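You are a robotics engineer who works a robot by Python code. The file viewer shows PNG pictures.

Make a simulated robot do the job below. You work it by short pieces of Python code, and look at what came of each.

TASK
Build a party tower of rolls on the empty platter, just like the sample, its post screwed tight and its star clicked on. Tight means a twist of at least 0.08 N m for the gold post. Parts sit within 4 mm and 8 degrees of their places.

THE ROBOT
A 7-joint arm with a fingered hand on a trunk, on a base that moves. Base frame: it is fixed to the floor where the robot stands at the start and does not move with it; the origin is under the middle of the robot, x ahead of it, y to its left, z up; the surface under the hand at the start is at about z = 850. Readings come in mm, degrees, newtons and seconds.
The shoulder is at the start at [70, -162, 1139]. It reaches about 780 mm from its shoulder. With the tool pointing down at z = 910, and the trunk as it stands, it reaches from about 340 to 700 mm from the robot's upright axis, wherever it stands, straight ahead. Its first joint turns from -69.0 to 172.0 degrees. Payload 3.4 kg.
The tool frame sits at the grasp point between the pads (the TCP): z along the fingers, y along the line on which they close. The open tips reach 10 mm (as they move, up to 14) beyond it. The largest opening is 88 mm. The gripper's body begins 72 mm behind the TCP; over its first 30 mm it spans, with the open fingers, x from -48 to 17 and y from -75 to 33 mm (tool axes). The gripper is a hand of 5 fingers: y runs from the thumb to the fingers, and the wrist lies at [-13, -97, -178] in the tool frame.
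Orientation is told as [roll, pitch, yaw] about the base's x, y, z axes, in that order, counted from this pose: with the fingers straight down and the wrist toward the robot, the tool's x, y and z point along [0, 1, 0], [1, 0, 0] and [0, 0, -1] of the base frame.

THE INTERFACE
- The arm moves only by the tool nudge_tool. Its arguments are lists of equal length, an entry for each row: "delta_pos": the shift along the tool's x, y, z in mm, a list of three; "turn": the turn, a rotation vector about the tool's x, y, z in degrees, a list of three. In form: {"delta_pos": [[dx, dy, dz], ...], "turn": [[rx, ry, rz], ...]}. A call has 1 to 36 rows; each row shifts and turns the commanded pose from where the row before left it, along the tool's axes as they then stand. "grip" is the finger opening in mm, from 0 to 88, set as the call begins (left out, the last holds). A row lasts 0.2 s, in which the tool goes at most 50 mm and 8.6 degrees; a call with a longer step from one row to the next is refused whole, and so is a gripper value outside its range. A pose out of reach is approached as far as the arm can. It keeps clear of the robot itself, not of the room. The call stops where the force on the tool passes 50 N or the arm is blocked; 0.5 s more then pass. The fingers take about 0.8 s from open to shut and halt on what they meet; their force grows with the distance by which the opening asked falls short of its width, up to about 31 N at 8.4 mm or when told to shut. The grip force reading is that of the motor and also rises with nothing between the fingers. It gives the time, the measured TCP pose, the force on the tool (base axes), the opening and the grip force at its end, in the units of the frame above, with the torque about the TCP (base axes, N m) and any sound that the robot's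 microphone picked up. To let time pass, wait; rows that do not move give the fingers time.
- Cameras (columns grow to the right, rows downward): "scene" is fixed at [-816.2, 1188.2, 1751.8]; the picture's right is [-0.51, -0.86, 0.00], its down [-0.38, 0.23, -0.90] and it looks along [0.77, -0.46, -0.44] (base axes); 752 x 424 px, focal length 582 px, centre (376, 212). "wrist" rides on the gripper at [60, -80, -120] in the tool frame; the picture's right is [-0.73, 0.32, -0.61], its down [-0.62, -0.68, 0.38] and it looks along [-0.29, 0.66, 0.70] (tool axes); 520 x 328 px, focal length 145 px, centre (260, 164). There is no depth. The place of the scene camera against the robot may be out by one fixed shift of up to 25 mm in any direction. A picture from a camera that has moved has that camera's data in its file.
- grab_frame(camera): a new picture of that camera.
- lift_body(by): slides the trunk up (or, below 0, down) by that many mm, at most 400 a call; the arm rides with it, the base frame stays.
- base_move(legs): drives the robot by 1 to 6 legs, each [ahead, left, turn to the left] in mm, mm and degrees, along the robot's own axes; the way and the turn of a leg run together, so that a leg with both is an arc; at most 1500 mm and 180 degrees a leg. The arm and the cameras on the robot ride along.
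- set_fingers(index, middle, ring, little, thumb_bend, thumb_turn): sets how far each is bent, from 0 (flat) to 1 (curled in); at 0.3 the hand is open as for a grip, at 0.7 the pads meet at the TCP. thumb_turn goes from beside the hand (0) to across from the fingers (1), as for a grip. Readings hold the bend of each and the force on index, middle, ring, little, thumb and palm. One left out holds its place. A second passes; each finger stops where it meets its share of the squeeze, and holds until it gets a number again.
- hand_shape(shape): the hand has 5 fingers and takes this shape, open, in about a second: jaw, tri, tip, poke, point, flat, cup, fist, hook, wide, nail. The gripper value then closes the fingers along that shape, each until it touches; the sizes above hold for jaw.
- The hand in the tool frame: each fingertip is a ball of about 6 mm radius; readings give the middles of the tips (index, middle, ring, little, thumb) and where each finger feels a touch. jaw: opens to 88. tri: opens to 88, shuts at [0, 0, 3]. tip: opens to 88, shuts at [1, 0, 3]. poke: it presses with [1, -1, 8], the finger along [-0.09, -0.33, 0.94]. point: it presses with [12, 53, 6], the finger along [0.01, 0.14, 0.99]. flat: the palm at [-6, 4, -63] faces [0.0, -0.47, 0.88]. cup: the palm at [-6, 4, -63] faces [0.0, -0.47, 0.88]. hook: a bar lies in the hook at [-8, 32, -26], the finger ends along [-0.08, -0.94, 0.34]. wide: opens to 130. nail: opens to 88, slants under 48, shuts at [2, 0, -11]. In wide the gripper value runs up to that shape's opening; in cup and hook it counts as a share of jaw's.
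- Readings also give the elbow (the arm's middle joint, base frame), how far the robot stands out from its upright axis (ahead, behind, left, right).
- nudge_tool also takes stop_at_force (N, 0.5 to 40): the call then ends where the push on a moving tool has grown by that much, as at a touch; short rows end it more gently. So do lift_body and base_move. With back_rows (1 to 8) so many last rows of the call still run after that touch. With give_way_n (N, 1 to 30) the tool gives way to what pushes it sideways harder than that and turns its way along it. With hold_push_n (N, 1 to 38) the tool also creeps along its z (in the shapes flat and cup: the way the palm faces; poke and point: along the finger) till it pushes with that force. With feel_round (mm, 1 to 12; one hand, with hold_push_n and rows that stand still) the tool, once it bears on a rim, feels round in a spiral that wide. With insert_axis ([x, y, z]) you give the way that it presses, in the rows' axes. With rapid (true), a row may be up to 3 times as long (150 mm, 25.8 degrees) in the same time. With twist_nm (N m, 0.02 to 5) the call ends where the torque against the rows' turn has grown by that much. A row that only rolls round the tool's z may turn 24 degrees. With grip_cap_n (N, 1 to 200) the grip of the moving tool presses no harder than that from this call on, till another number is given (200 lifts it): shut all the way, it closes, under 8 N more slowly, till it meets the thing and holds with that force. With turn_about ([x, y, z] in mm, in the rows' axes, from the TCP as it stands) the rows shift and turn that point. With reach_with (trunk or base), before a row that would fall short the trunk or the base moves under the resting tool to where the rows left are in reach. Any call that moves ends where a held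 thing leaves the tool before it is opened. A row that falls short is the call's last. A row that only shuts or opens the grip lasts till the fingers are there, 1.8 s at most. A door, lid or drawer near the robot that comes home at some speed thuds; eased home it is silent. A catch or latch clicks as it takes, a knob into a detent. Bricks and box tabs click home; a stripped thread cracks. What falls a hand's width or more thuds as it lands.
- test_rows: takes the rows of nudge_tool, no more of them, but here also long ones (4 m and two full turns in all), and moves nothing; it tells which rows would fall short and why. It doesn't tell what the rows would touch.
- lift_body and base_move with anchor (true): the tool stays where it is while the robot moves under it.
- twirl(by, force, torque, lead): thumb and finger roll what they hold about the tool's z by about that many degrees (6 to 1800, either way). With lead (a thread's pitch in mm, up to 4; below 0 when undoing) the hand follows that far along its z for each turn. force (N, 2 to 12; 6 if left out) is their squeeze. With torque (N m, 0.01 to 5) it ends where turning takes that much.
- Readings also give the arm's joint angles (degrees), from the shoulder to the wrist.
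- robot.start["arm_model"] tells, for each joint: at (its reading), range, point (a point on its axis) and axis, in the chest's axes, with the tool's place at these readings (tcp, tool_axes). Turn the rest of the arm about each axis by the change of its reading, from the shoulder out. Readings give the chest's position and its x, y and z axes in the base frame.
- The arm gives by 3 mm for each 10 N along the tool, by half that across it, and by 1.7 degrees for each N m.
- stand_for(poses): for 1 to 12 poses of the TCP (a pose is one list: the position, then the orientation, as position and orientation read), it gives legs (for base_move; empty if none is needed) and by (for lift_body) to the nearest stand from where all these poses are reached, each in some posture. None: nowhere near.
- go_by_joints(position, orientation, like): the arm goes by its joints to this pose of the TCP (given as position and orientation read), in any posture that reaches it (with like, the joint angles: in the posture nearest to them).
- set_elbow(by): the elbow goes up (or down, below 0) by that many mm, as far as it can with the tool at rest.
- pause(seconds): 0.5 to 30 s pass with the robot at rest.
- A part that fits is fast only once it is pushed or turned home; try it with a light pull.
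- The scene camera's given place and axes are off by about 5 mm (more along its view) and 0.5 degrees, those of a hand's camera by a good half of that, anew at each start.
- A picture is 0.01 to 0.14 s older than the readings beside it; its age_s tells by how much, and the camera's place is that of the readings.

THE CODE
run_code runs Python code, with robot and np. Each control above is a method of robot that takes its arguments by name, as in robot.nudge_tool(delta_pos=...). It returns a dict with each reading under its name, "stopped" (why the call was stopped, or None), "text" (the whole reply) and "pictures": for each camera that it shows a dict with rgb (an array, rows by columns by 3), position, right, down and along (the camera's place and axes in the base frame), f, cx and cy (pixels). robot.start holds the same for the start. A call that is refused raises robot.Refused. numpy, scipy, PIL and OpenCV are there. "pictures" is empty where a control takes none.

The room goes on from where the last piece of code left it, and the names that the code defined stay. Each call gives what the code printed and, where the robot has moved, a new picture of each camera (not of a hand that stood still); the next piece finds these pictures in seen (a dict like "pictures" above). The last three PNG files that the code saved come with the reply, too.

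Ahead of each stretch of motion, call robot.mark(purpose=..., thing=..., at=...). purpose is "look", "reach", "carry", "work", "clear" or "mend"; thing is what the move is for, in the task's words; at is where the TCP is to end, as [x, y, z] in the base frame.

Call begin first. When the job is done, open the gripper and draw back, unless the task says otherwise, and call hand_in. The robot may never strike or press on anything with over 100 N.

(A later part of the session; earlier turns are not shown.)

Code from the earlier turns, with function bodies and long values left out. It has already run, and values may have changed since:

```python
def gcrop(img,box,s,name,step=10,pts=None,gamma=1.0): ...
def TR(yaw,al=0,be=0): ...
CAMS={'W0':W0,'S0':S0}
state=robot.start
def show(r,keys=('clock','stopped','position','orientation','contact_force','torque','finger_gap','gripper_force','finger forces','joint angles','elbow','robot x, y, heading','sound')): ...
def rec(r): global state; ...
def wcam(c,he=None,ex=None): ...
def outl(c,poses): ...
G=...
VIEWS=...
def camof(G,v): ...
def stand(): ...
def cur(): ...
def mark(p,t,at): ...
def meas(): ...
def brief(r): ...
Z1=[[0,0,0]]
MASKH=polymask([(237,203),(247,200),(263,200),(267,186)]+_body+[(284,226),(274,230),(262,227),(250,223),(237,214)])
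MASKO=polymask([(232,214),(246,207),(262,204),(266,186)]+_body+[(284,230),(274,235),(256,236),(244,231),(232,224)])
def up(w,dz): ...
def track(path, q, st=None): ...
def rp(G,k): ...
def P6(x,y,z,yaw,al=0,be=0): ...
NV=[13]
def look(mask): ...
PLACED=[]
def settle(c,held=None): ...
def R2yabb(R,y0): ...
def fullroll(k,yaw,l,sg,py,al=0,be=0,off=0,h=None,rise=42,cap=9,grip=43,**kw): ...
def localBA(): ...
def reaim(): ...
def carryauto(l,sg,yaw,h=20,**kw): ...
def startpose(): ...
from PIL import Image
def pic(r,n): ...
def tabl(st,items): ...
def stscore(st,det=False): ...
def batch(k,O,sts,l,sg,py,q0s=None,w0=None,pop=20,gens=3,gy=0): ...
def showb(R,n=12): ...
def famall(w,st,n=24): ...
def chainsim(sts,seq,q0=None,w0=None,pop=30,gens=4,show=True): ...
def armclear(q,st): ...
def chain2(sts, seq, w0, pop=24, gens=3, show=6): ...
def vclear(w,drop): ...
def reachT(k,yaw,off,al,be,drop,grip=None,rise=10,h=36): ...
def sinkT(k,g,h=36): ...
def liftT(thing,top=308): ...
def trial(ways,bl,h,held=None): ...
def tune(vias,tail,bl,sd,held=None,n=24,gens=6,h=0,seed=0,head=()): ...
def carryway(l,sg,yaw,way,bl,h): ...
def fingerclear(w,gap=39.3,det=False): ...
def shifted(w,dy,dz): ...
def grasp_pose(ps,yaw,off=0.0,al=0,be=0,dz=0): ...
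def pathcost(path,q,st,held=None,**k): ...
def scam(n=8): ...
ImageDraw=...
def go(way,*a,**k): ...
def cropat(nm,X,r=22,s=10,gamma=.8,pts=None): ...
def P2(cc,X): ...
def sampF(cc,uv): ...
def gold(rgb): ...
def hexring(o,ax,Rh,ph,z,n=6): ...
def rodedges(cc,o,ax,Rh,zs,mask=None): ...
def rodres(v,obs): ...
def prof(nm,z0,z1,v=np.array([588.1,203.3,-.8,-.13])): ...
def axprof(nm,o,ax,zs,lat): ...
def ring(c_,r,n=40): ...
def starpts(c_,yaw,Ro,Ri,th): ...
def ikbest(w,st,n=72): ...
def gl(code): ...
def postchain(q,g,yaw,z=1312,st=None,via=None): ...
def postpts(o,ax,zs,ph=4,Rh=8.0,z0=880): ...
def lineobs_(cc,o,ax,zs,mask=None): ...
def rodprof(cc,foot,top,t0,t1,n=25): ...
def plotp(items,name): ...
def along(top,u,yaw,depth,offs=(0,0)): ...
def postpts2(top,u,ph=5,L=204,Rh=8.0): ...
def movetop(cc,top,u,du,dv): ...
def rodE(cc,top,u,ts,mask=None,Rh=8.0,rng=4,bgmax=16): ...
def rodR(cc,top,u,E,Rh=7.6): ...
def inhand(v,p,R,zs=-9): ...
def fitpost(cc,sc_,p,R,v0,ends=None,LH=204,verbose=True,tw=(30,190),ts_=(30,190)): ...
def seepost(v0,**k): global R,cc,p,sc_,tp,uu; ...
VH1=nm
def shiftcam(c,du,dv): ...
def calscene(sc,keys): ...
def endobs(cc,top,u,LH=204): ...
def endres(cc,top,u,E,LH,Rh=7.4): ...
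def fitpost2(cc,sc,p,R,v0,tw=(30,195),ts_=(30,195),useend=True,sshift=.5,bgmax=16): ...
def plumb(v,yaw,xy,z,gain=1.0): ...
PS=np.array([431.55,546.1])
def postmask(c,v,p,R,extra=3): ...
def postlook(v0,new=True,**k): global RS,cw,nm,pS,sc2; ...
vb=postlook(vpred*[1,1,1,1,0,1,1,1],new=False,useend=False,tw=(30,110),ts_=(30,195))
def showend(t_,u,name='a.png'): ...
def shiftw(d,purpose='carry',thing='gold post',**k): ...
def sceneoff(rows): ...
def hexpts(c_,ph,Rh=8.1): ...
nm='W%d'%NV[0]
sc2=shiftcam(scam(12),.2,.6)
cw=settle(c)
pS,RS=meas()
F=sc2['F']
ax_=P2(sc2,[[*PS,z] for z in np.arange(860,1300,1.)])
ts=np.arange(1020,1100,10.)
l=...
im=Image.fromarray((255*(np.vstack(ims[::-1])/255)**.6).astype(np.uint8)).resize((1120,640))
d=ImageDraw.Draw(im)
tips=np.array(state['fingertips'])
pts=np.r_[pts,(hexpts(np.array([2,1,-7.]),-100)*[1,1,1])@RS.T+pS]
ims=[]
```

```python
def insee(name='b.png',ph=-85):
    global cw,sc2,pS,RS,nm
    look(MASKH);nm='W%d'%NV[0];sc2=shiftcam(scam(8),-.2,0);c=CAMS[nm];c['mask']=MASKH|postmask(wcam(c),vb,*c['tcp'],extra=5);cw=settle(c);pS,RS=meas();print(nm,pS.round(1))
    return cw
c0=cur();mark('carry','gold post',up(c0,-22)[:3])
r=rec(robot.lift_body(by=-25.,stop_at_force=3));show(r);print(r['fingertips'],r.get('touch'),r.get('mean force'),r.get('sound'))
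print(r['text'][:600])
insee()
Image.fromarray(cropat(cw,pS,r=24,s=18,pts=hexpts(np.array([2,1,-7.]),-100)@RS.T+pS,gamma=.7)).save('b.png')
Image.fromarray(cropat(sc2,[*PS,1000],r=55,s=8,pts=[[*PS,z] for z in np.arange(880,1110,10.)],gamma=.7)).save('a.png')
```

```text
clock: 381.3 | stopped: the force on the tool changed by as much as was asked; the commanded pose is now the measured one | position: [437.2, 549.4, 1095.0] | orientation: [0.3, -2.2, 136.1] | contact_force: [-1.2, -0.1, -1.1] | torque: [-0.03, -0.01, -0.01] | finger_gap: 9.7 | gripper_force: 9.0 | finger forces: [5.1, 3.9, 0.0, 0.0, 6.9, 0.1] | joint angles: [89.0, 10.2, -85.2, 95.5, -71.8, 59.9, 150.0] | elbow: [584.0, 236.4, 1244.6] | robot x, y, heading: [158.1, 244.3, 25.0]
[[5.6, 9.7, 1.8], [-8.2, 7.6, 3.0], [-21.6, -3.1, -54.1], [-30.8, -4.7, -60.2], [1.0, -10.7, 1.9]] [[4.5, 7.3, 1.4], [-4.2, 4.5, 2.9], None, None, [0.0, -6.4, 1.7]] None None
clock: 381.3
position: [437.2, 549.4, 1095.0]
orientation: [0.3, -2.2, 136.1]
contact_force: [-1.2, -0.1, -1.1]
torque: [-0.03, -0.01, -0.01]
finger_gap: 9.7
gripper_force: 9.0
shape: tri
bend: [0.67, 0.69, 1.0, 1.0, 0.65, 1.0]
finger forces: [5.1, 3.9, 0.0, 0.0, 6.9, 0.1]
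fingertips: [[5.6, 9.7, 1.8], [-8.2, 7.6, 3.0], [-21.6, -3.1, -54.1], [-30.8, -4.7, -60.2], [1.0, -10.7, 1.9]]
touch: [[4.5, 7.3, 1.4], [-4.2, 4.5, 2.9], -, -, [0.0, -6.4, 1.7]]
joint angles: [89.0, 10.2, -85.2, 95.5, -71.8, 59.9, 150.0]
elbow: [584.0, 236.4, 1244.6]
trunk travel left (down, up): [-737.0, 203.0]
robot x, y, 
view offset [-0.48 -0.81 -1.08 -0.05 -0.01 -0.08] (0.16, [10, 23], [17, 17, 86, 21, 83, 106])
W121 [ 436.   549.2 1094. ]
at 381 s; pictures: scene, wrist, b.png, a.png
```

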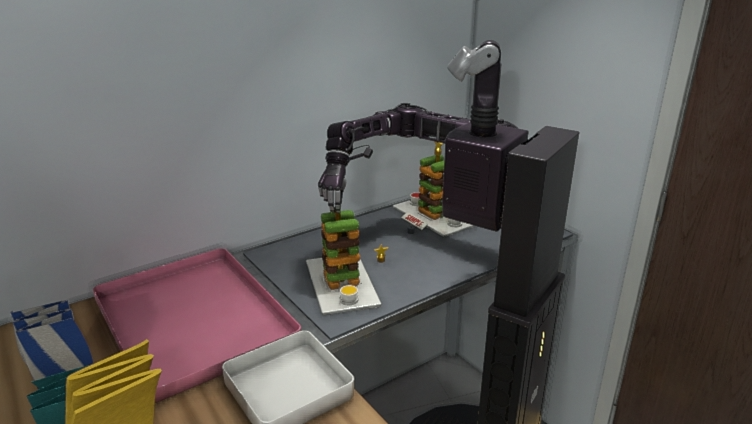

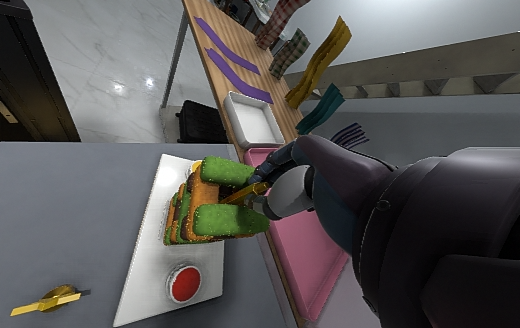

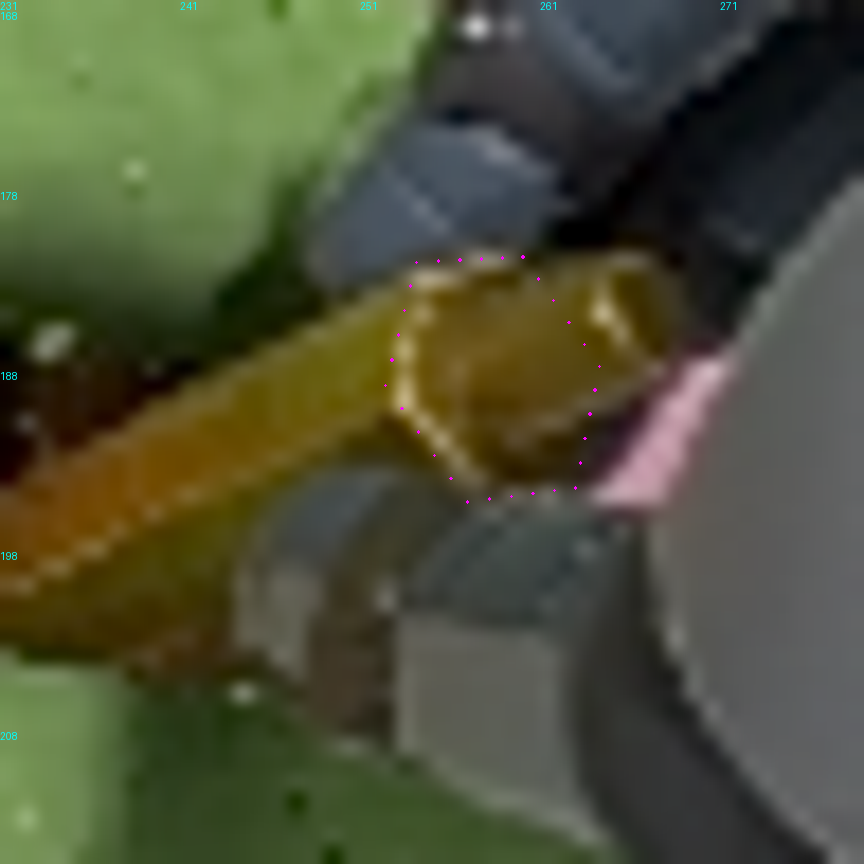

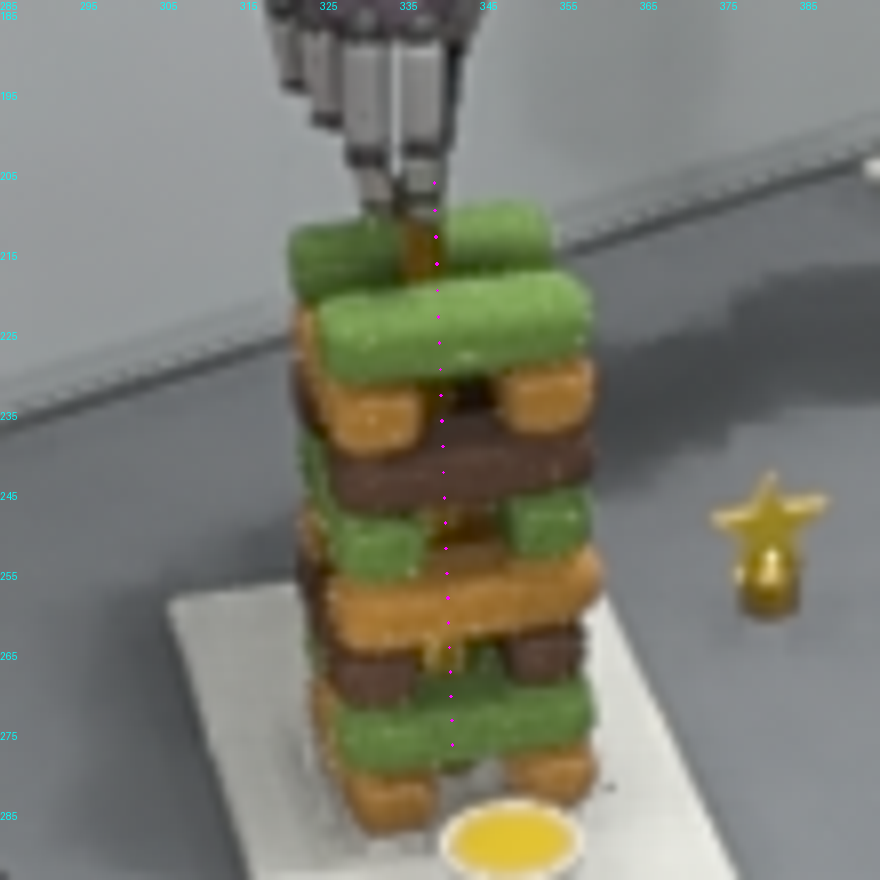

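```python
print(r['text'][600:1500])
F=scam(16)['F']
for vv in(265,266,267,268): print(vv,' '.join('%d:%d,%d,%d'%(u_x,*F[vv,u_x]) for u_x in range(335,346)))
# sample: height of the cap's lower rim; holder top; socket profile from the early close views
c=CAMS[nm];best_=[]
for k in CAMS:
    if k[0]=='W' and 'tcp' in CAMS[k] and int(k[1:])<14:
        c_=wcam(CAMS[k]);X=np.r_[PS,887];dz_=(X-c_['position'])@c_['along'];uv=P2(c_,X)[0]
        if dz_>0 and 10<uv[0]<510 and 10<uv[1]<318 and not MASKO[int(uv[1]),int(uv[0])]: best_.append((dz_,k))
best_.sort();print(best_[:5])
Image.fromarray(np.hstack([cropat(camof(G,k) if k in VIEWS else k,[*PS,884],r=16,s=12,gamma=.7,pts=np.r_[ring(np.r_[PS,887],10,30),ring(np.r_[PS,887],5.5,20)]) for _,k in best_[:3]])).save('a.png')
```

```text
heading: [158.1, 244.3, 25.0]
stands out: [480.0, 261.0, 261.0, 261.0]
chest position: [163.2, 243.5, 1251.3]
chest axes: [[0.9058, 0.4238, -0.0013], [-0.4238, 0.9058, 0.0005], [0.0014, 0.0001, 1.0]]
stopped: the force on the tool changed by as much as was asked; the commanded pose is now the measured one
265 335:114,77,37 336:99,64,23 337:95,61,16 338:114,81,29 339:131,99,45 340:98,68,17 341:87,60,15 342:80,59,19 343:46,32,0 344:34,27,0 345:33,28,3
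266 335:62,36,11 336:55,30,2 337:59,35,0 338:103,79,32 339:106,82,32 340:76,53,6 341:73,53,11 342:82,67,32 343:42,36,7 344:27,29,4 345:36,40,17
267 335:47,28,15 336:48,30,12 337:51,34,5 338:96,78,38 339:90,71,26 340:69,51,8 341:63,47,8 342:71,60,26 343:37,35,7 344:28,32,7 345:38,44,21
268 335:53,36,26 336:46,32,18 337:38,26,3 338:68,56,23 339:71,59,21 340:61,49,12 341:62,52,17 342:65,59,27 343:35,35,8 344:34,39,14 345:44,51,27
[(np.float64(174.0873347805047), 'W11'), (np.float64(213.84004789453152), 'W12'), (np.float64(285.3005306481939), 'W1'), (np.float64(305.58233033033616), 'W2')]
at 381 s; pictures: a.png
```

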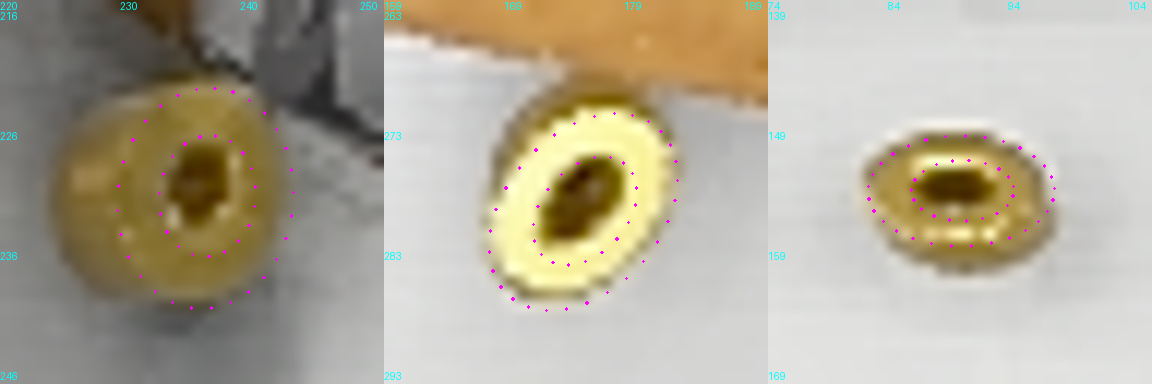

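```python
prev=CAMS[nm]['F'].copy();z_touch=pS[2]
mark('work','gold post',up(cur(),-3)[:3])
r=rec(robot.nudge_tool(delta_pos=Z1*6,turn=Z1*6,hold_push_n=3.5));show(r);print(r['fingertips'],r.get('touch'),r.get('mean force'),r.get('sound'))
insee()
def shoulder(name='b.png',ph=-100,xy=(2,1),z=-7.): Image.fromarray(cropat(cw,pS,r=20,s=20,pts=hexpts(np.array([*xy,z]),ph)@RS.T+pS,gamma=.7)).save(name)
shoulder()
F=scam(16)['F']
for vv in(266,267,268): print(vv,' '.join('%d:%d,%d,%d'%(u_x,*F[vv,u_x]) for u_x in range(335,346)))
```

```text
clock: 382.7 | stopped: None | position: [434.6, 548.8, 1087.9] | orientation: [0.3, -2.3, 136.1] | contact_force: [-1.8, -0.5, 1.4] | torque: [0.02, 0.04, 0.0] | finger_gap: 9.7 | gripper_force: 8.4 | finger forces: [6.0, 2.2, 0.0, 0.1, 5.8, 0.0] | joint angles: [88.4, 10.2, -85.7, 95.8, -72.4, 59.2, 149.9] | elbow: [585.0, 231.3, 1242.8] | robot x, y, heading: [158.0, 244.3, 25.0]
[[5.4, 11.4, 2.8], [-8.1, 5.8, 2.7], [-21.6, -3.1, -54.1], [-30.8, -4.7, -60.2], [0.7, -8.6, 1.5]] [[5.0, 8.0, 2.8], [-3.5, 3.1, 2.2], None, None, [1.0, -5.1, 2.6]] [-0.44, -0.05, -0.67] None
view offset [ 0.17 -0.58 -0.21 -0.1  -0.01 -0.05] (0.14, [7, 23], [26, 19, 80, 20, 84, 105])
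W122 [ 434.5  548.4 1087.7]
266 335:63,37,12 336:55,31,5 337:51,29,0 338:81,59,18 339:105,82,33 340:97,74,26 341:69,48,6 342:64,48,15 343:64,55,30 344:34,32,10 345:34,37,15
267 335:48,29,15 336:46,30,14 337:43,29,5 338:63,48,13 339:73,56,13 340:87,69,25 341:57,42,4 342:53,42,12 343:64,59,37 344:36,37,16 345:36,41,19
268 335:52,36,26 336:47,34,21 337:47,39,17 338:60,52,21 339:76,65,28 340:80,69,31 341:52,43,10 342:48,43,16 343:59,59,35 344:42,46,23 345:43,50,26
at 383 s; pictures: scene, wrist, b.png
```

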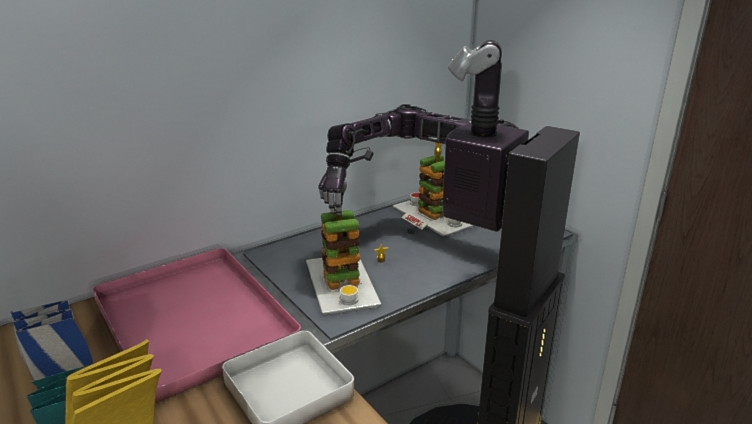

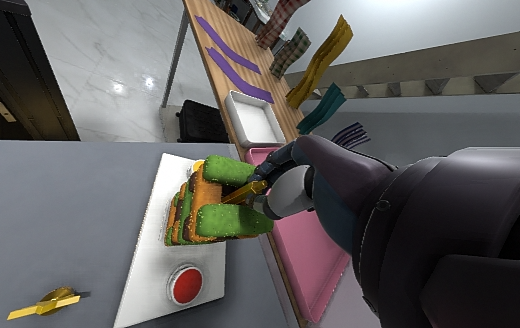

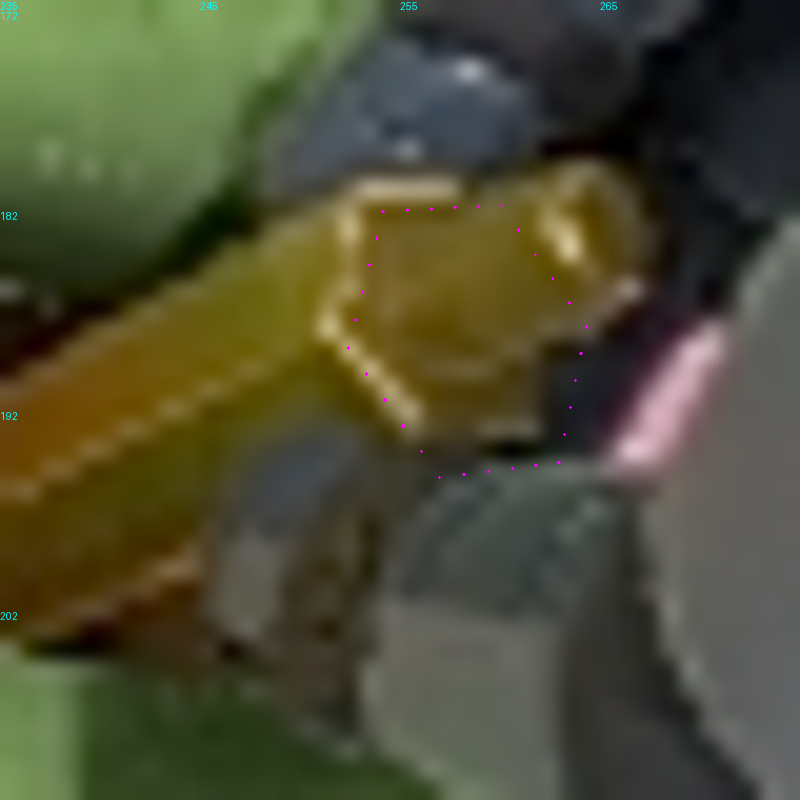

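```python
def sceneTop():
    F=scam(16)['F'];ax_=P2(sc2,[[*PS,z] for z in np.arange(860,1300,1.)]);out=[]
    for vv in(215,217,218): print(vv,'axis %.2f'%(np.interp(vv,ax_[::-1,1],ax_[::-1,0])-.05),' '.join('%d:%d,%d,%d'%(u_x,*F[vv,u_x]) for u_x in range(333,345)))
sceneTop()
def crossray(zs,name='a.png'):
    ims=[]
    for z in zs:
        c_=np.r_[PS,z];d=c_-cw['position'];az=np.arctan2(d[1],d[0]);l=np.array([-np.sin(az),np.cos(az),0]);s=np.arange(-14,14,.05)
        ims.append(np.repeat(sampF(cw,P2(cw,c_+s[:,None]*l))[None],40,0))
    im=Image.fromarray((255*(np.vstack(ims[::-1])/255)**.6).astype(np.uint8)).resize((1120,50*len(zs)));d=ImageDraw.Draw(im)
    for x in range(-12,13,2): d.line([((x+14)*40,0),((x+14)*40,10)],fill='white');d.text(((x+14)*40,12),str(x),fill='white')
    d.line([(560,0),(560,640)],fill=(255,0,255));im.save(name);print(l)
crossray(np.arange(1030,1090,10.))
for xy,z in(((4,2),-7),): print(pS+RS@np.array([*xy,z]))
shoulder(ph=-103,xy=(3.9,2.0),z=-7)
print(r['text'][-400:])
```

```text
215 axis 338.98 333:40,55,26 334:38,50,25 335:39,48,25 336:39,43,23 337:35,34,18 338:38,34,21 339:43,40,26 340:44,44,23 341:40,47,17 342:59,74,35 343:59,80,36 344:58,81,35
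217 axis 339.05 333:30,44,17 334:29,42,16 335:30,38,14 336:35,35,12 337:36,28,5 338:39,27,2 339:50,39,10 340:43,36,5 341:39,39,8 342:38,46,15 343:32,46,15 344:29,45,13
218 axis 339.08 333:26,38,13 334:25,36,13 335:24,32,9 336:30,30,7 337:36,29,3 338:39,28,0 339:45,37,4 340:38,34,0 341:37,38,4 342:27,36,2 343:23,37,4 344:21,38,3
[-0.97587915 -0.21831145  0.        ]
[ 430.48893647  546.77852797 1094.8263019 ]
 angles: [88.4, 10.2, -85.7, 95.8, -72.4, 59.2, 149.9]
elbow: [585.0, 231.3, 1242.8]
joints allow a turn about the tool's z of: [10.0, -50.0]
trunk travel left (down, up): [-737.0, 203.0]
robot x, y, heading: [158.0, 244.3, 25.0]
stands out: [478.0, 261.0, 261.0, 261.0]
chest position: [160.9, 241.6, 1250.3]
chest axes: [[0.9058, 0.4238, -0.0004], [-0.4238, 0.9058, 0.0008], [0.0007, -0.0005, 1.0]]
at 383 s; pictures: a.png, b.png
```

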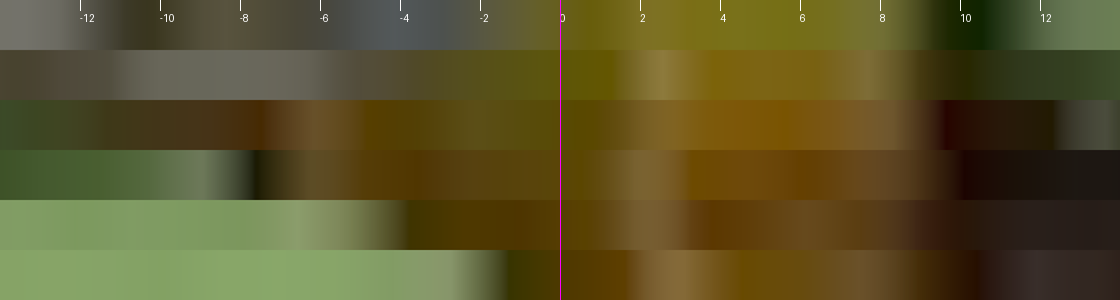

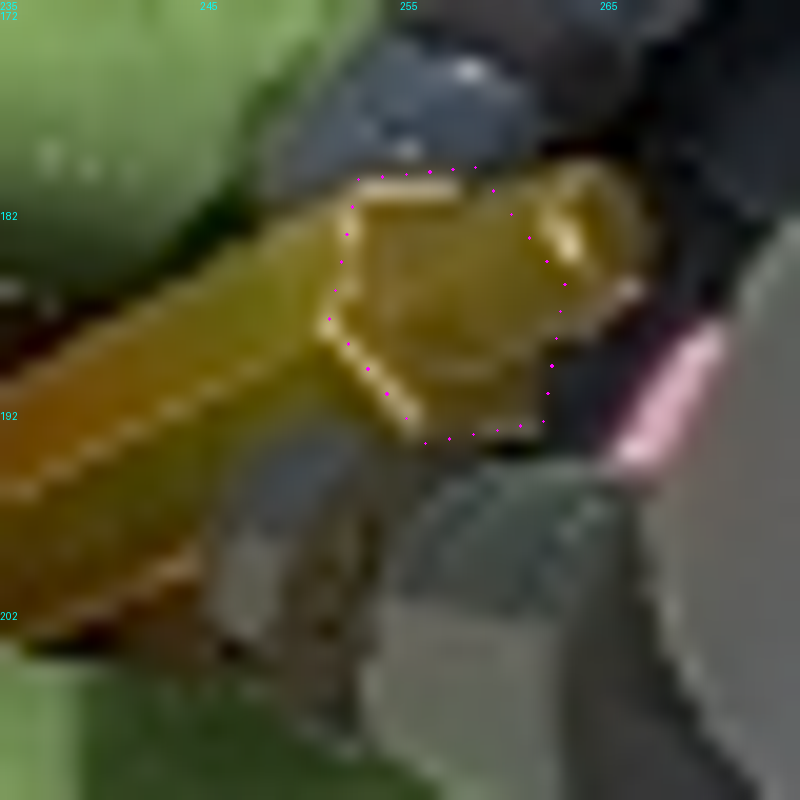

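```python
q=np.array(state['joint angles']);st=stand();print(st)
for dz in(0,80,140,190):
    for yaw in(150,160,170):
        T=track([P6(*PS,1093,y) for y in np.linspace(136,yaw,5)]+[P6(*PS,1093-d,yaw) for d in np.linspace(0,dz,8)],q,st);q1=T[-1,:7]
        T2=track([P6(*PS,1090-dz,yaw-d) for d in range(0,71,5)],q1,st);room=(T2[:,6]<168).sum()*5-5
        print(dz,yaw,q1.round(0),'max q6 %.0f'%T[:,5].max(),'room',room)
# the star on the table
ims=[]
for k in(VH1,'W120','W121','W122'):
    ims.append(cropat(k,[479,384,890],r=40 if k!=VH1 else 20,s=5 if k!=VH1 else 10,gamma=.8))
Image.fromarray(np.hstack(ims)).save('a.png')
```

```text
(160.9, 241.6, np.float64(25.07365759446042), 112.0)
0 150 [ 88.   6. -84.  89. -66.  69. 135.] max q6 69 room 20
0 160 [ 87.   3. -82.  84. -63.  76. 123.] max q6 76 room 30
0 170 [ 90.   0. -86.  78. -57.  80. 111.] max q6 80 room 45
80 150 [ 80.   6. -89.  88. -72.  63. 130.] max q6 69 room 25
80 160 [ 79.   3. -88.  83. -69.  70. 119.] max q6 76 room 35
80 170 [ 82.  -0. -91.  77. -62.  75. 106.] max q6 80 room 45
140 150 [ 74.   5. -93.  84. -76.  60. 126.] max q6 69 room 25
140 160 [ 73.   2. -91.  78. -72.  67. 114.] max q6 76 room 35
140 170 [ 76.  -1. -95.  73. -66.  71. 102.] max q6 80 room 45
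190 150 [ 69.   4. -95.  79. -78.  57. 120.] max q6 69 room 25
190 160 [ 68.   1. -94.  73. -74.  65. 108.] max q6 76 room 35
190 170 [ 71.  -3. -97.  67. -68.  69.  96.] max q6 80 room 45
at 383 s; pictures: a.png
```

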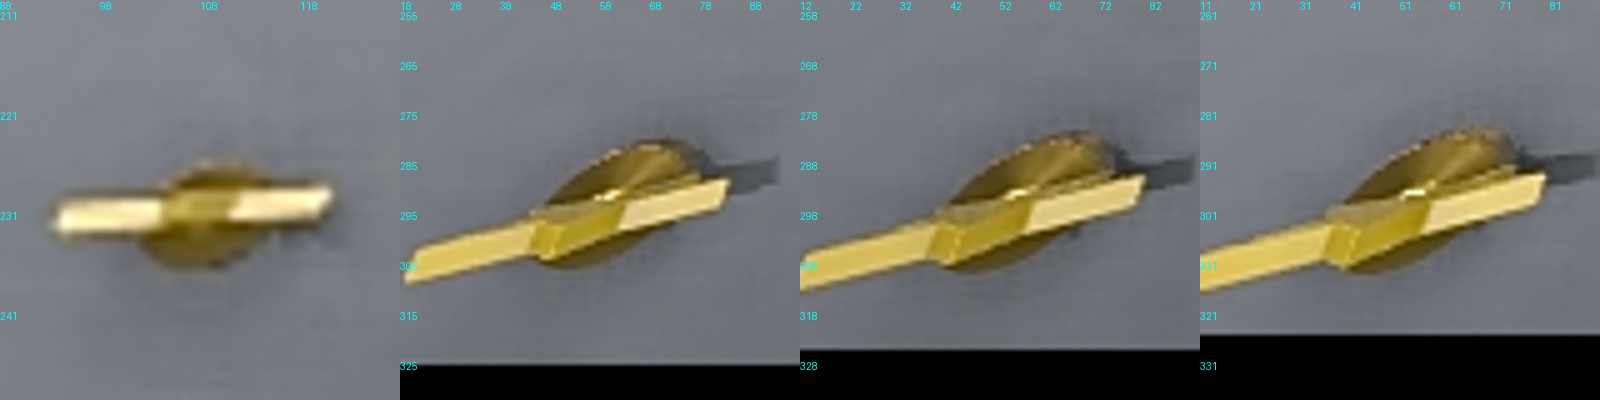

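```python
PX=np.array([431.0,546.4])
def overpost(z,yaw,off=(.5,-.8)): return P6(*(PX-(TR(yaw)@np.r_[off,0])[:2]),z,yaw)
mark('work','gold post',overpost(1093,156)[:3])
r=rec(robot.nudge_tool(delta_pos=Z1,turn=Z1,grip=26));brief(r)
insee();shoulder('a.png',ph=-103,xy=(3.9,2.0),z=-7)
r=go([overpost(1093,156)],'work','gold post',vmax=10,wmax=6,minclear=-50)
r=rec(robot.hand_shape(shape='tip'));brief(r);print(r['fingertips'],state['joint angles'],r.get("joints allow a turn about the tool's z of"))
insee()
pts=np.r_[hexpts(np.r_[PX,1094.8],-101),ring(np.r_[PX,1104.5],3.5,20),[[*PX,z] for z in range(1030,1108,3)]]
Image.fromarray(cropat(cw,pS,r=24,s=18,pts=pts,gamma=.7)).save('b.png')
```

```text
clock: 384.1 | stopped: None | position: [436.2, 549.2, 1087.0] | orientation: [0.3, -2.3, 136.1] | contact_force: [0.2, -0.8, -0.2] | finger_gap: 25.1 | gripper_force: 0.2 | finger forces: [0.0, 0.0, 0.0, 0.0, 0.1, 0.1]
view offset [-0.93 -0.59 -0.59 -0.1  -0.01 -0.04] (0.15, [7, 23], [24, 21, 82, 21, 83, 106])
W123 [ 435.4  549.4 1086. ]
 6 rows err 0 margin 7 (j6 row 5) step 5 end [ 88.   4. -83.  86. -64.  73. 128.] {'hand-tower': (29, 0)}
clock: 385.6 | stopped: None | position: [429.2, 546.0, 1092.4] | orientation: [0.1, 0.0, 155.9] | contact_force: [0.4, 0.4, 0.6] | finger_gap: 25.1 | gripper_force: 0.0 | finger forces: [0.0, 0.0, 0.0, 0.0, 0.1, 0.0]
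clock: 386.5 | stopped: None | position: [429.4, 545.9, 1092.6] | orientation: [0.1, 0.0, 155.8] | contact_force: [0.2, -0.2, 0.4] | finger_gap: 78.2 | gripper_force: 0.0 | finger forces: [0.0, 0.0, 0.0, 0.0, 0.0, 0.1]
[[1.0, 46.9, 2.6], [-8.0, -3.7, -35.4], [-20.8, -6.0, -46.5], [-30.2, -6.7, -52.3], [0.5, -49.2, 0.5]] [89.7, 4.4, -85.5, 86.2, -61.9, 70.7, 127.2] None
view offset [-0.   -0.12 -0.13  0.04  0.03 -0.15] (0.12, [23, 55, 13], [30, 12, 91, 6, 67, 84])
W124 [ 429.5  546.9 1092.4]
at 389 s; pictures: scene, wrist, a.png, b.png
```

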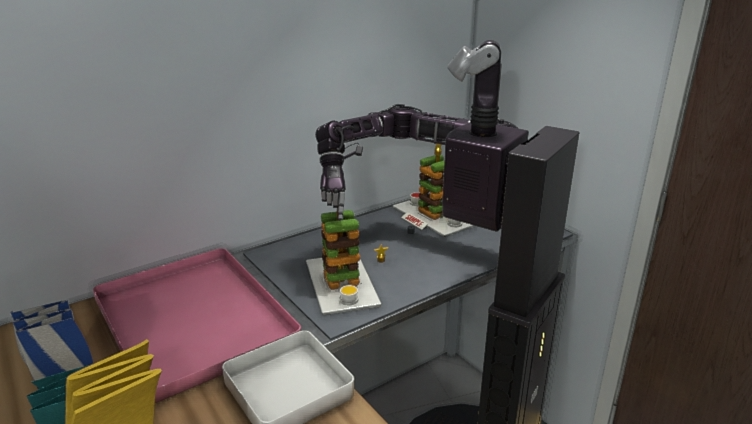

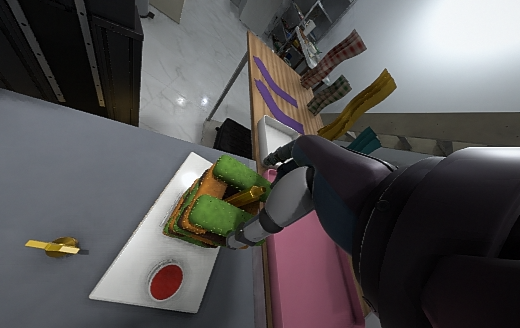

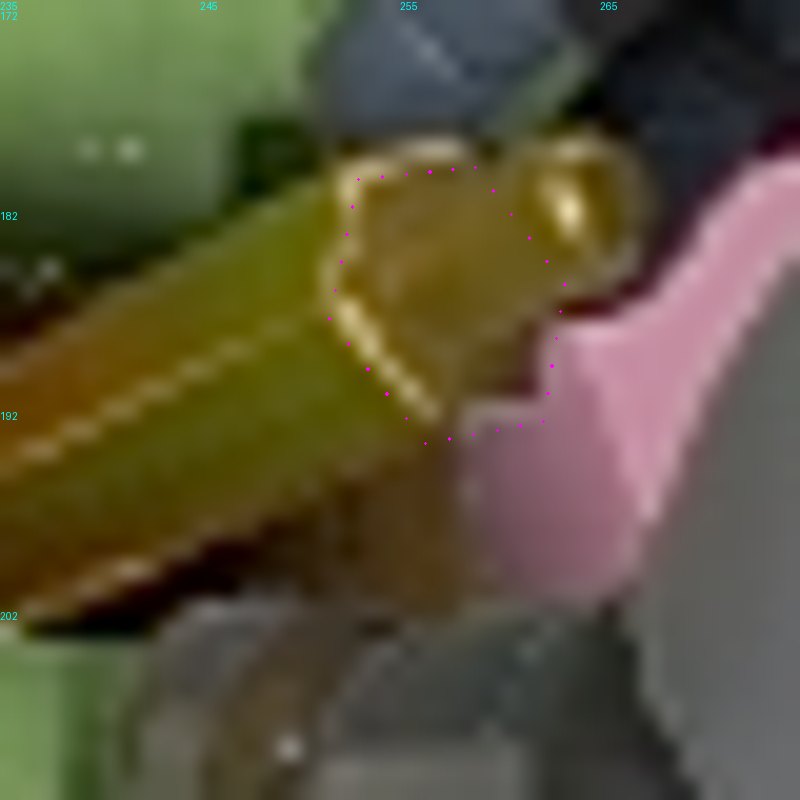

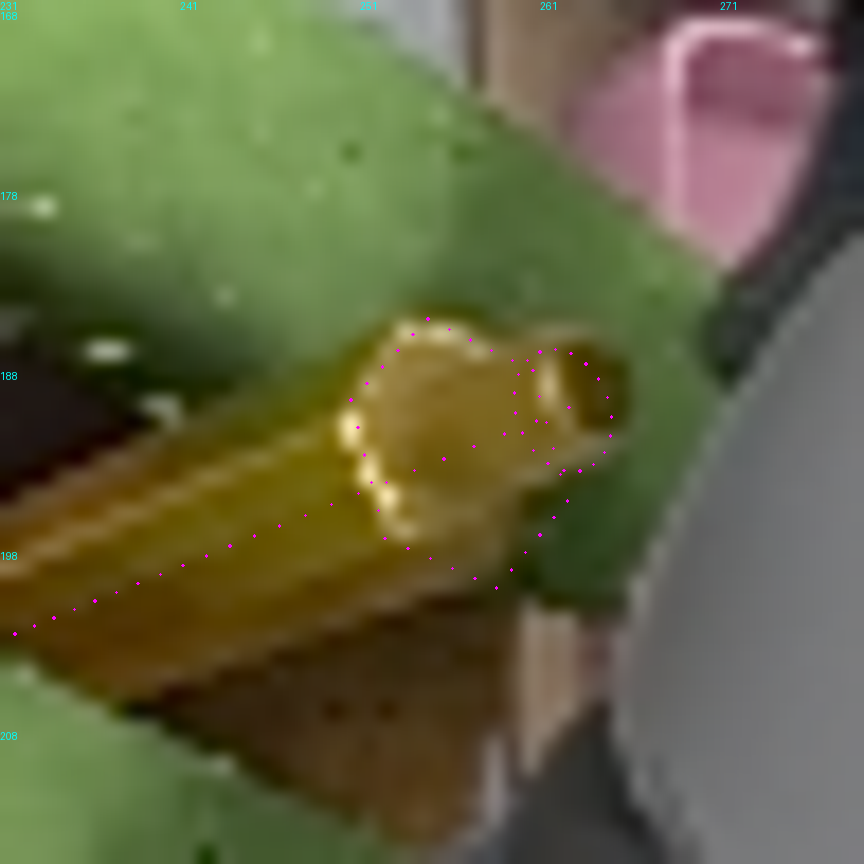

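```python
X0=np.r_[PX,1094.8];X1=movetop(cw,X0,np.array([0,0,1.]),-.3,-1.0);ih=RS.T@(X1-pS);print(X1,ih)
d=np.array([ih[0]-.6,ih[1]+.8,pS[2]-1089.3]);print(d)
mark('work','gold post',pS+RS@d)
r=rec(robot.nudge_tool(delta_pos=[[float(x) for x in d]],turn=Z1,grip=21,grip_cap_n=200));brief(r);print(r['fingertips'],r['text'].split('joints allow')[1][:50] if 'joints allow' in r['text'] else '')
insee();PX=X1[:2];print(RS.T@(X1-pS))
pts=np.r_[hexpts(np.r_[PX,1094.8],-101),ring(np.r_[PX,1104.5],3.5,20),[[*PX,z] for z in range(1030,1108,3)]]
Image.fromarray(cropat(cw,pS,r=24,s=18,pts=pts,gamma=.7)).save('b.png')
```

```text
[ 429.9835053   545.98812446 1094.8       ] [ 0.59842229 -0.77792813 -2.37473976]
[-0.00157771  0.02207187  3.12349362]
clock: 389.5 | stopped: None | position: [430.4, 547.6, 1091.5] | orientation: [0.1, 0.0, 155.8] | contact_force: [0.1, 0.5, -0.1] | finger_gap: 50.3 | gripper_force: 0.1 | finger forces: [0.1, 0.1, 0.0, 0.0, 0.0, 0.0]
[[0.4, 32.1, 3.8], [-6.8, -3.3, -38.4], [-20.8, -6.0, -46.5], [-30.2, -6.7, -52.3], [-0.1, -29.8, 2.9]]  a turn about the tool's z of: [30.0, -30.0]
trunk
view offset [-0.58 -0.68 -0.95 -0.    0.   -0.19] (0.14, [23, 55, 13], [35, 11, 90, 27, 108, 87])
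W125 [ 429.9  547.3 1090.1]
[ 1.13469342 -0.62597609 -4.70492878]
at 390 s; pictures: scene, wrist, b.png
```

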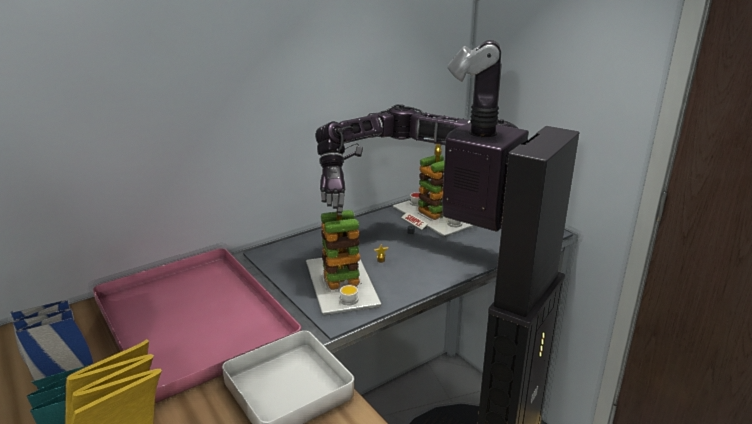

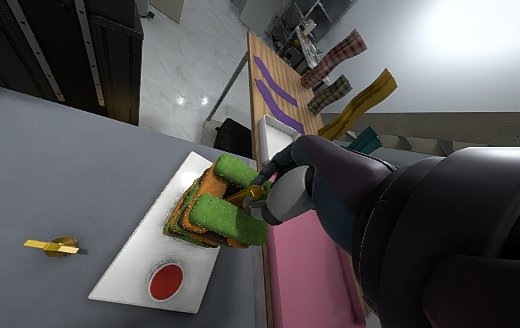

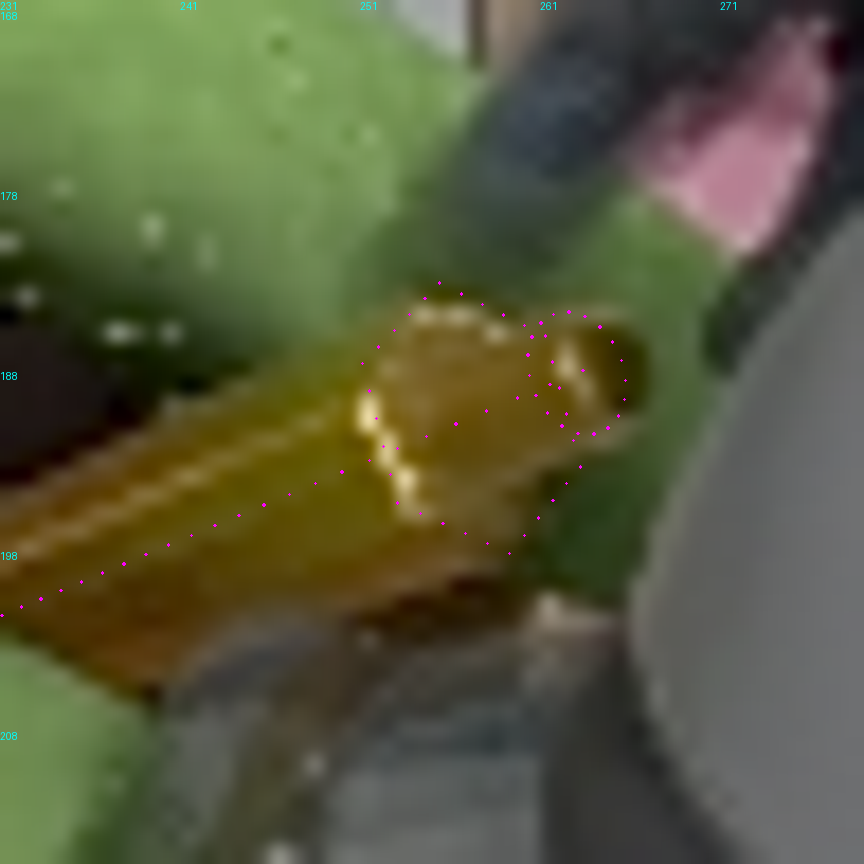

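```python
mark('work','gold post',up(cur(),-1)[:3])
r=rec(robot.twirl(by=360,force=6,torque=0.11,lead=1.0));print(r['text'])
insee()
pts=np.r_[hexpts(np.r_[PX,1094.8],-101),ring(np.r_[PX,1104.5],3.5,20),[[*PX,z] for z in range(1030,1108,3)]]
Image.fromarray(cropat(cw,pS,r=24,s=18,pts=pts,gamma=.7)).save('b.png')
```

```text
clock: 410.6
position: [431.4, 545.6, 1089.2]
orientation: [0.1, 0.0, 155.8]
contact_force: [0.5, 0.4, 0.8]
torque: [-0.01, -0.01, 0.04]
finger_gap: 29.4
gripper_force: 0.1
shape: tip
bend: [0.63, 0.89, 0.92, 0.92, 0.58, 1.0]
finger forces: [0.0, 0.0, 0.0, 0.0, 0.0, 0.0]
fingertips: [[4.9, 16.2, 1.7], [-6.6, -0.7, -35.0], [-21.4, -6.5, -41.8], [-31.4, -7.3, -46.4], [-2.7, -16.9, 1.5]]
joint angles: [89.3, 4.5, -85.7, 86.1, -62.2, 70.6, 126.9]
elbow: [574.6, 260.5, 1252.2]
trunk travel left (down, up): [-737.0, 203.0]
robot x, y, heading: [158.1, 244.3, 25.0]
stands out: [502.0, 261.0, 261.0, 261.0]
chest position: [160.8, 241.7, 1250.2]
chest axes: [[0.9058, 0.4238, -0.001], [-0.4238, 0.9058, 0.0006], [0.0012, -0.0001, 1.0]]
fingers rolled: 361.0
strokes: 10
view offset [-0.13 -0.09 -0.41  0.    0.01 -0.11] (0.15, [18, 55, 13], [37, 7, 91, 27, 106, 84])
W126 [ 430.4  546.9 1089.1]
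at 411 s; pictures: scene, wrist, b.png
```

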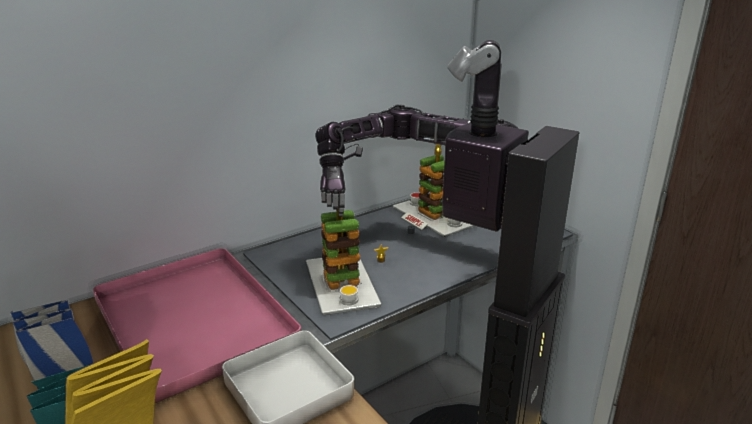

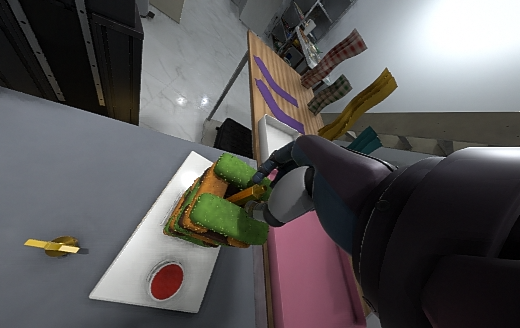

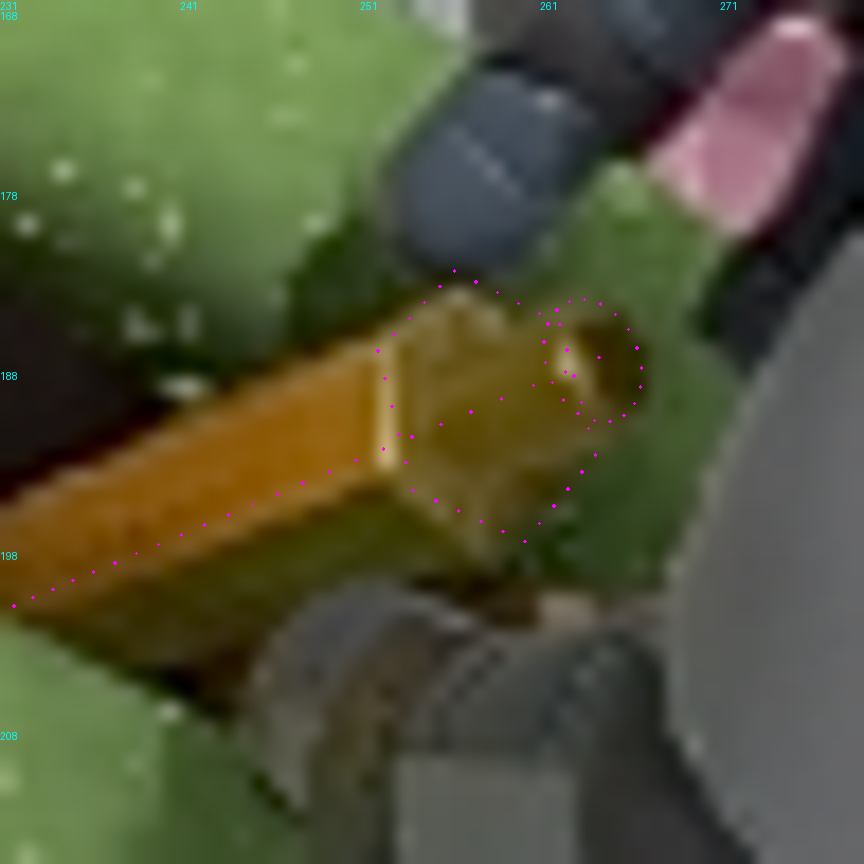

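```python
mark('work','gold post',up(cur(),-2)[:3])
r=rec(robot.twirl(by=900,force=6,torque=0.11,lead=1.0));print(r['text'])
insee()
pts=np.r_[hexpts(np.r_[PX,1094.8],-101),ring(np.r_[PX,1104.5],3.5,20),[[*PX,z] for z in range(1030,1108,3)]]
Image.fromarray(cropat(cw,pS,r=24,s=18,pts=pts,gamma=.7)).save('b.png')
```

```text
clock: 455.1
position: [430.3, 547.6, 1088.0]
orientation: [0.1, 0.0, 155.8]
contact_force: [0.5, -0.5, 0.3]
mean force: [0.19, -0.13, 0.24]
torque: [0.05, -0.02, 0.02]
finger_gap: 9.7
gripper_force: 9.1
shape: tip
bend: [0.67, 1.0, 1.0, 1.0, 0.65, 1.0]
finger forces: [8.1, 0.0, 0.0, 0.0, 8.5, 0.0]
fingertips: [[1.3, 9.0, 2.4], [-7.3, -1.4, -49.6], [-20.9, -3.7, -55.3], [-31.0, -4.9, -60.2], [-0.5, -13.6, 1.6]]
touch: [[-0.2, 5.8, 2.8], -, -, -, [0.7, -8.7, 2.2]]
joint angles: [89.9, 4.3, -87.4, 86.1, -61.2, 69.1, 126.2]
elbow: [573.4, 261.6, 1253.8]
trunk travel left (down, up): [-737.0, 203.0]
robot x, y, heading: [158.1, 244.3, 25.0]
stands out: [502.0, 261.0, 261.0, 261.0]
chest position: [161.4, 242.2, 1254.1]
chest axes: [[0.9058, 0.4238, -0.001], [-0.4238, 0.9058, 0.0007], [0.0012, -0.0002, 1.0]]
fingers rolled: 721.0
strokes: 18
stopped: the arm has no room for the strokes
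view offset [-0.1  -0.24 -0.97  0.08  0.02 -0.13] (0.15, [21, 55, 13], [33, 11, 90, 27, 110, 89])
W127 [ 429.6  547.7 1087.3]
at 455 s; pictures: scene, wrist, b.png
```

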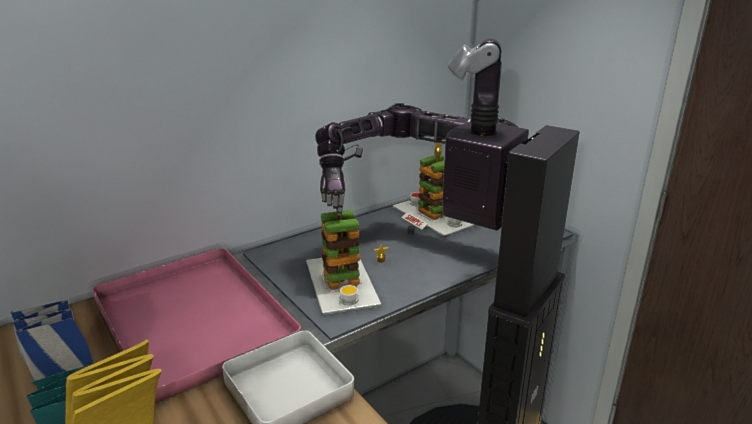

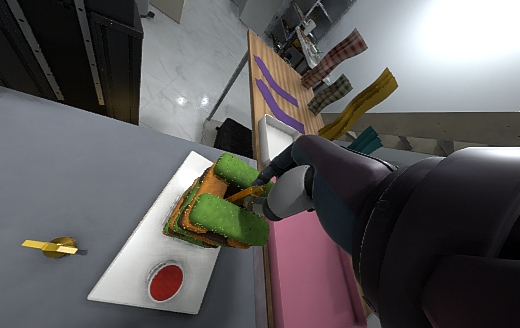

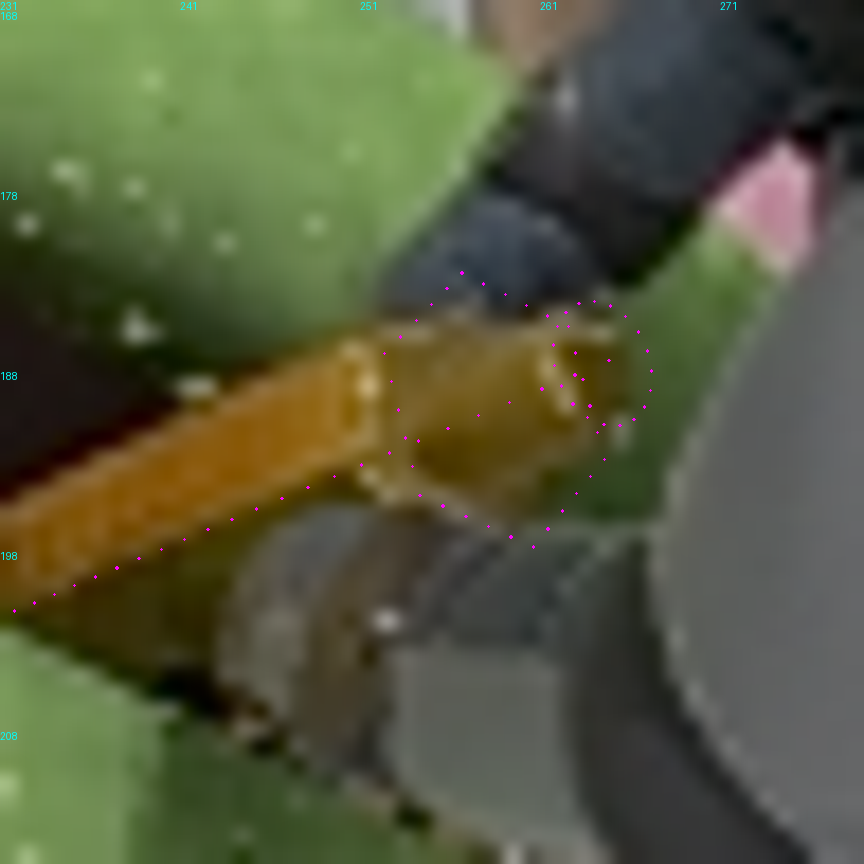

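```python
mark('work','gold post',cur()[:3])
r=rec(robot.nudge_tool(delta_pos=Z1*13,turn=Z1*2+[[0,0,2.4]]*11,grip=0,grip_cap_n=14,twist_nm=0.12,turn_about=[0.3,-1.5,0]));print(r['text'])
insee()
pts=np.r_[hexpts(np.r_[PX,1091.8],-101),[[*PX,z] for z in range(1030,1108,3)]]
Image.fromarray(cropat(cw,pS,r=24,s=18,pts=pts,gamma=.7)).save('b.png')
```

```text
clock: 459.7
position: [430.6, 547.2, 1087.9]
orientation: [0.4, -0.2, 131.6]
contact_force: [-0.7, -1.8, 0.7]
torque: [0.0, 0.0, 0.14]
finger_gap: 7.5
gripper_force: 14.5
shape: tip
bend: [0.67, 1.0, 1.0, 1.0, 0.64, 1.0]
finger forces: [15.2, 0.0, 0.0, 0.0, 15.7, 0.0]
fingertips: [[2.1, 8.7, 3.0], [-7.3, -1.4, -49.6], [-21.1, -3.0, -54.9], [-31.0, -4.9, -60.2], [-1.2, -11.7, 2.1]]
touch: [[0.4, 5.9, 2.6], -, -, -, [0.5, -8.7, 1.3]]
joint angles: [94.6, 10.0, -93.1, 98.7, -71.8, 52.1, 156.8]
elbow: [582.8, 234.2, 1277.2]
joints allow a turn about the tool's z of: [10.0, -60.0]
trunk travel left (down, up): [-739.0, 201.0]
robot x, y, heading: [158.0, 244.3, 25.0]
stands out: [462.0, 261.0, 261.0, 261.0]
chest position: [161.3, 241.9, 1254.1]
chest axes: [[0.9058, 0.4238, -0.0009], [-0.4238, 0.9058, 0.0008], [0.0011, -0.0004, 1.0]]
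stopped in row 13: the torque grew by the amount asked; the commanded pose is now the measured one
view offset [-0.29 -0.35 -0.6  -0.    0.   -0.08] (0.14, [5, 24], [17, 19, 62, 89, 107])
W128 [ 430.3  547.6 1087.1]
at 460 s; pictures: scene, wrist, b.png
```

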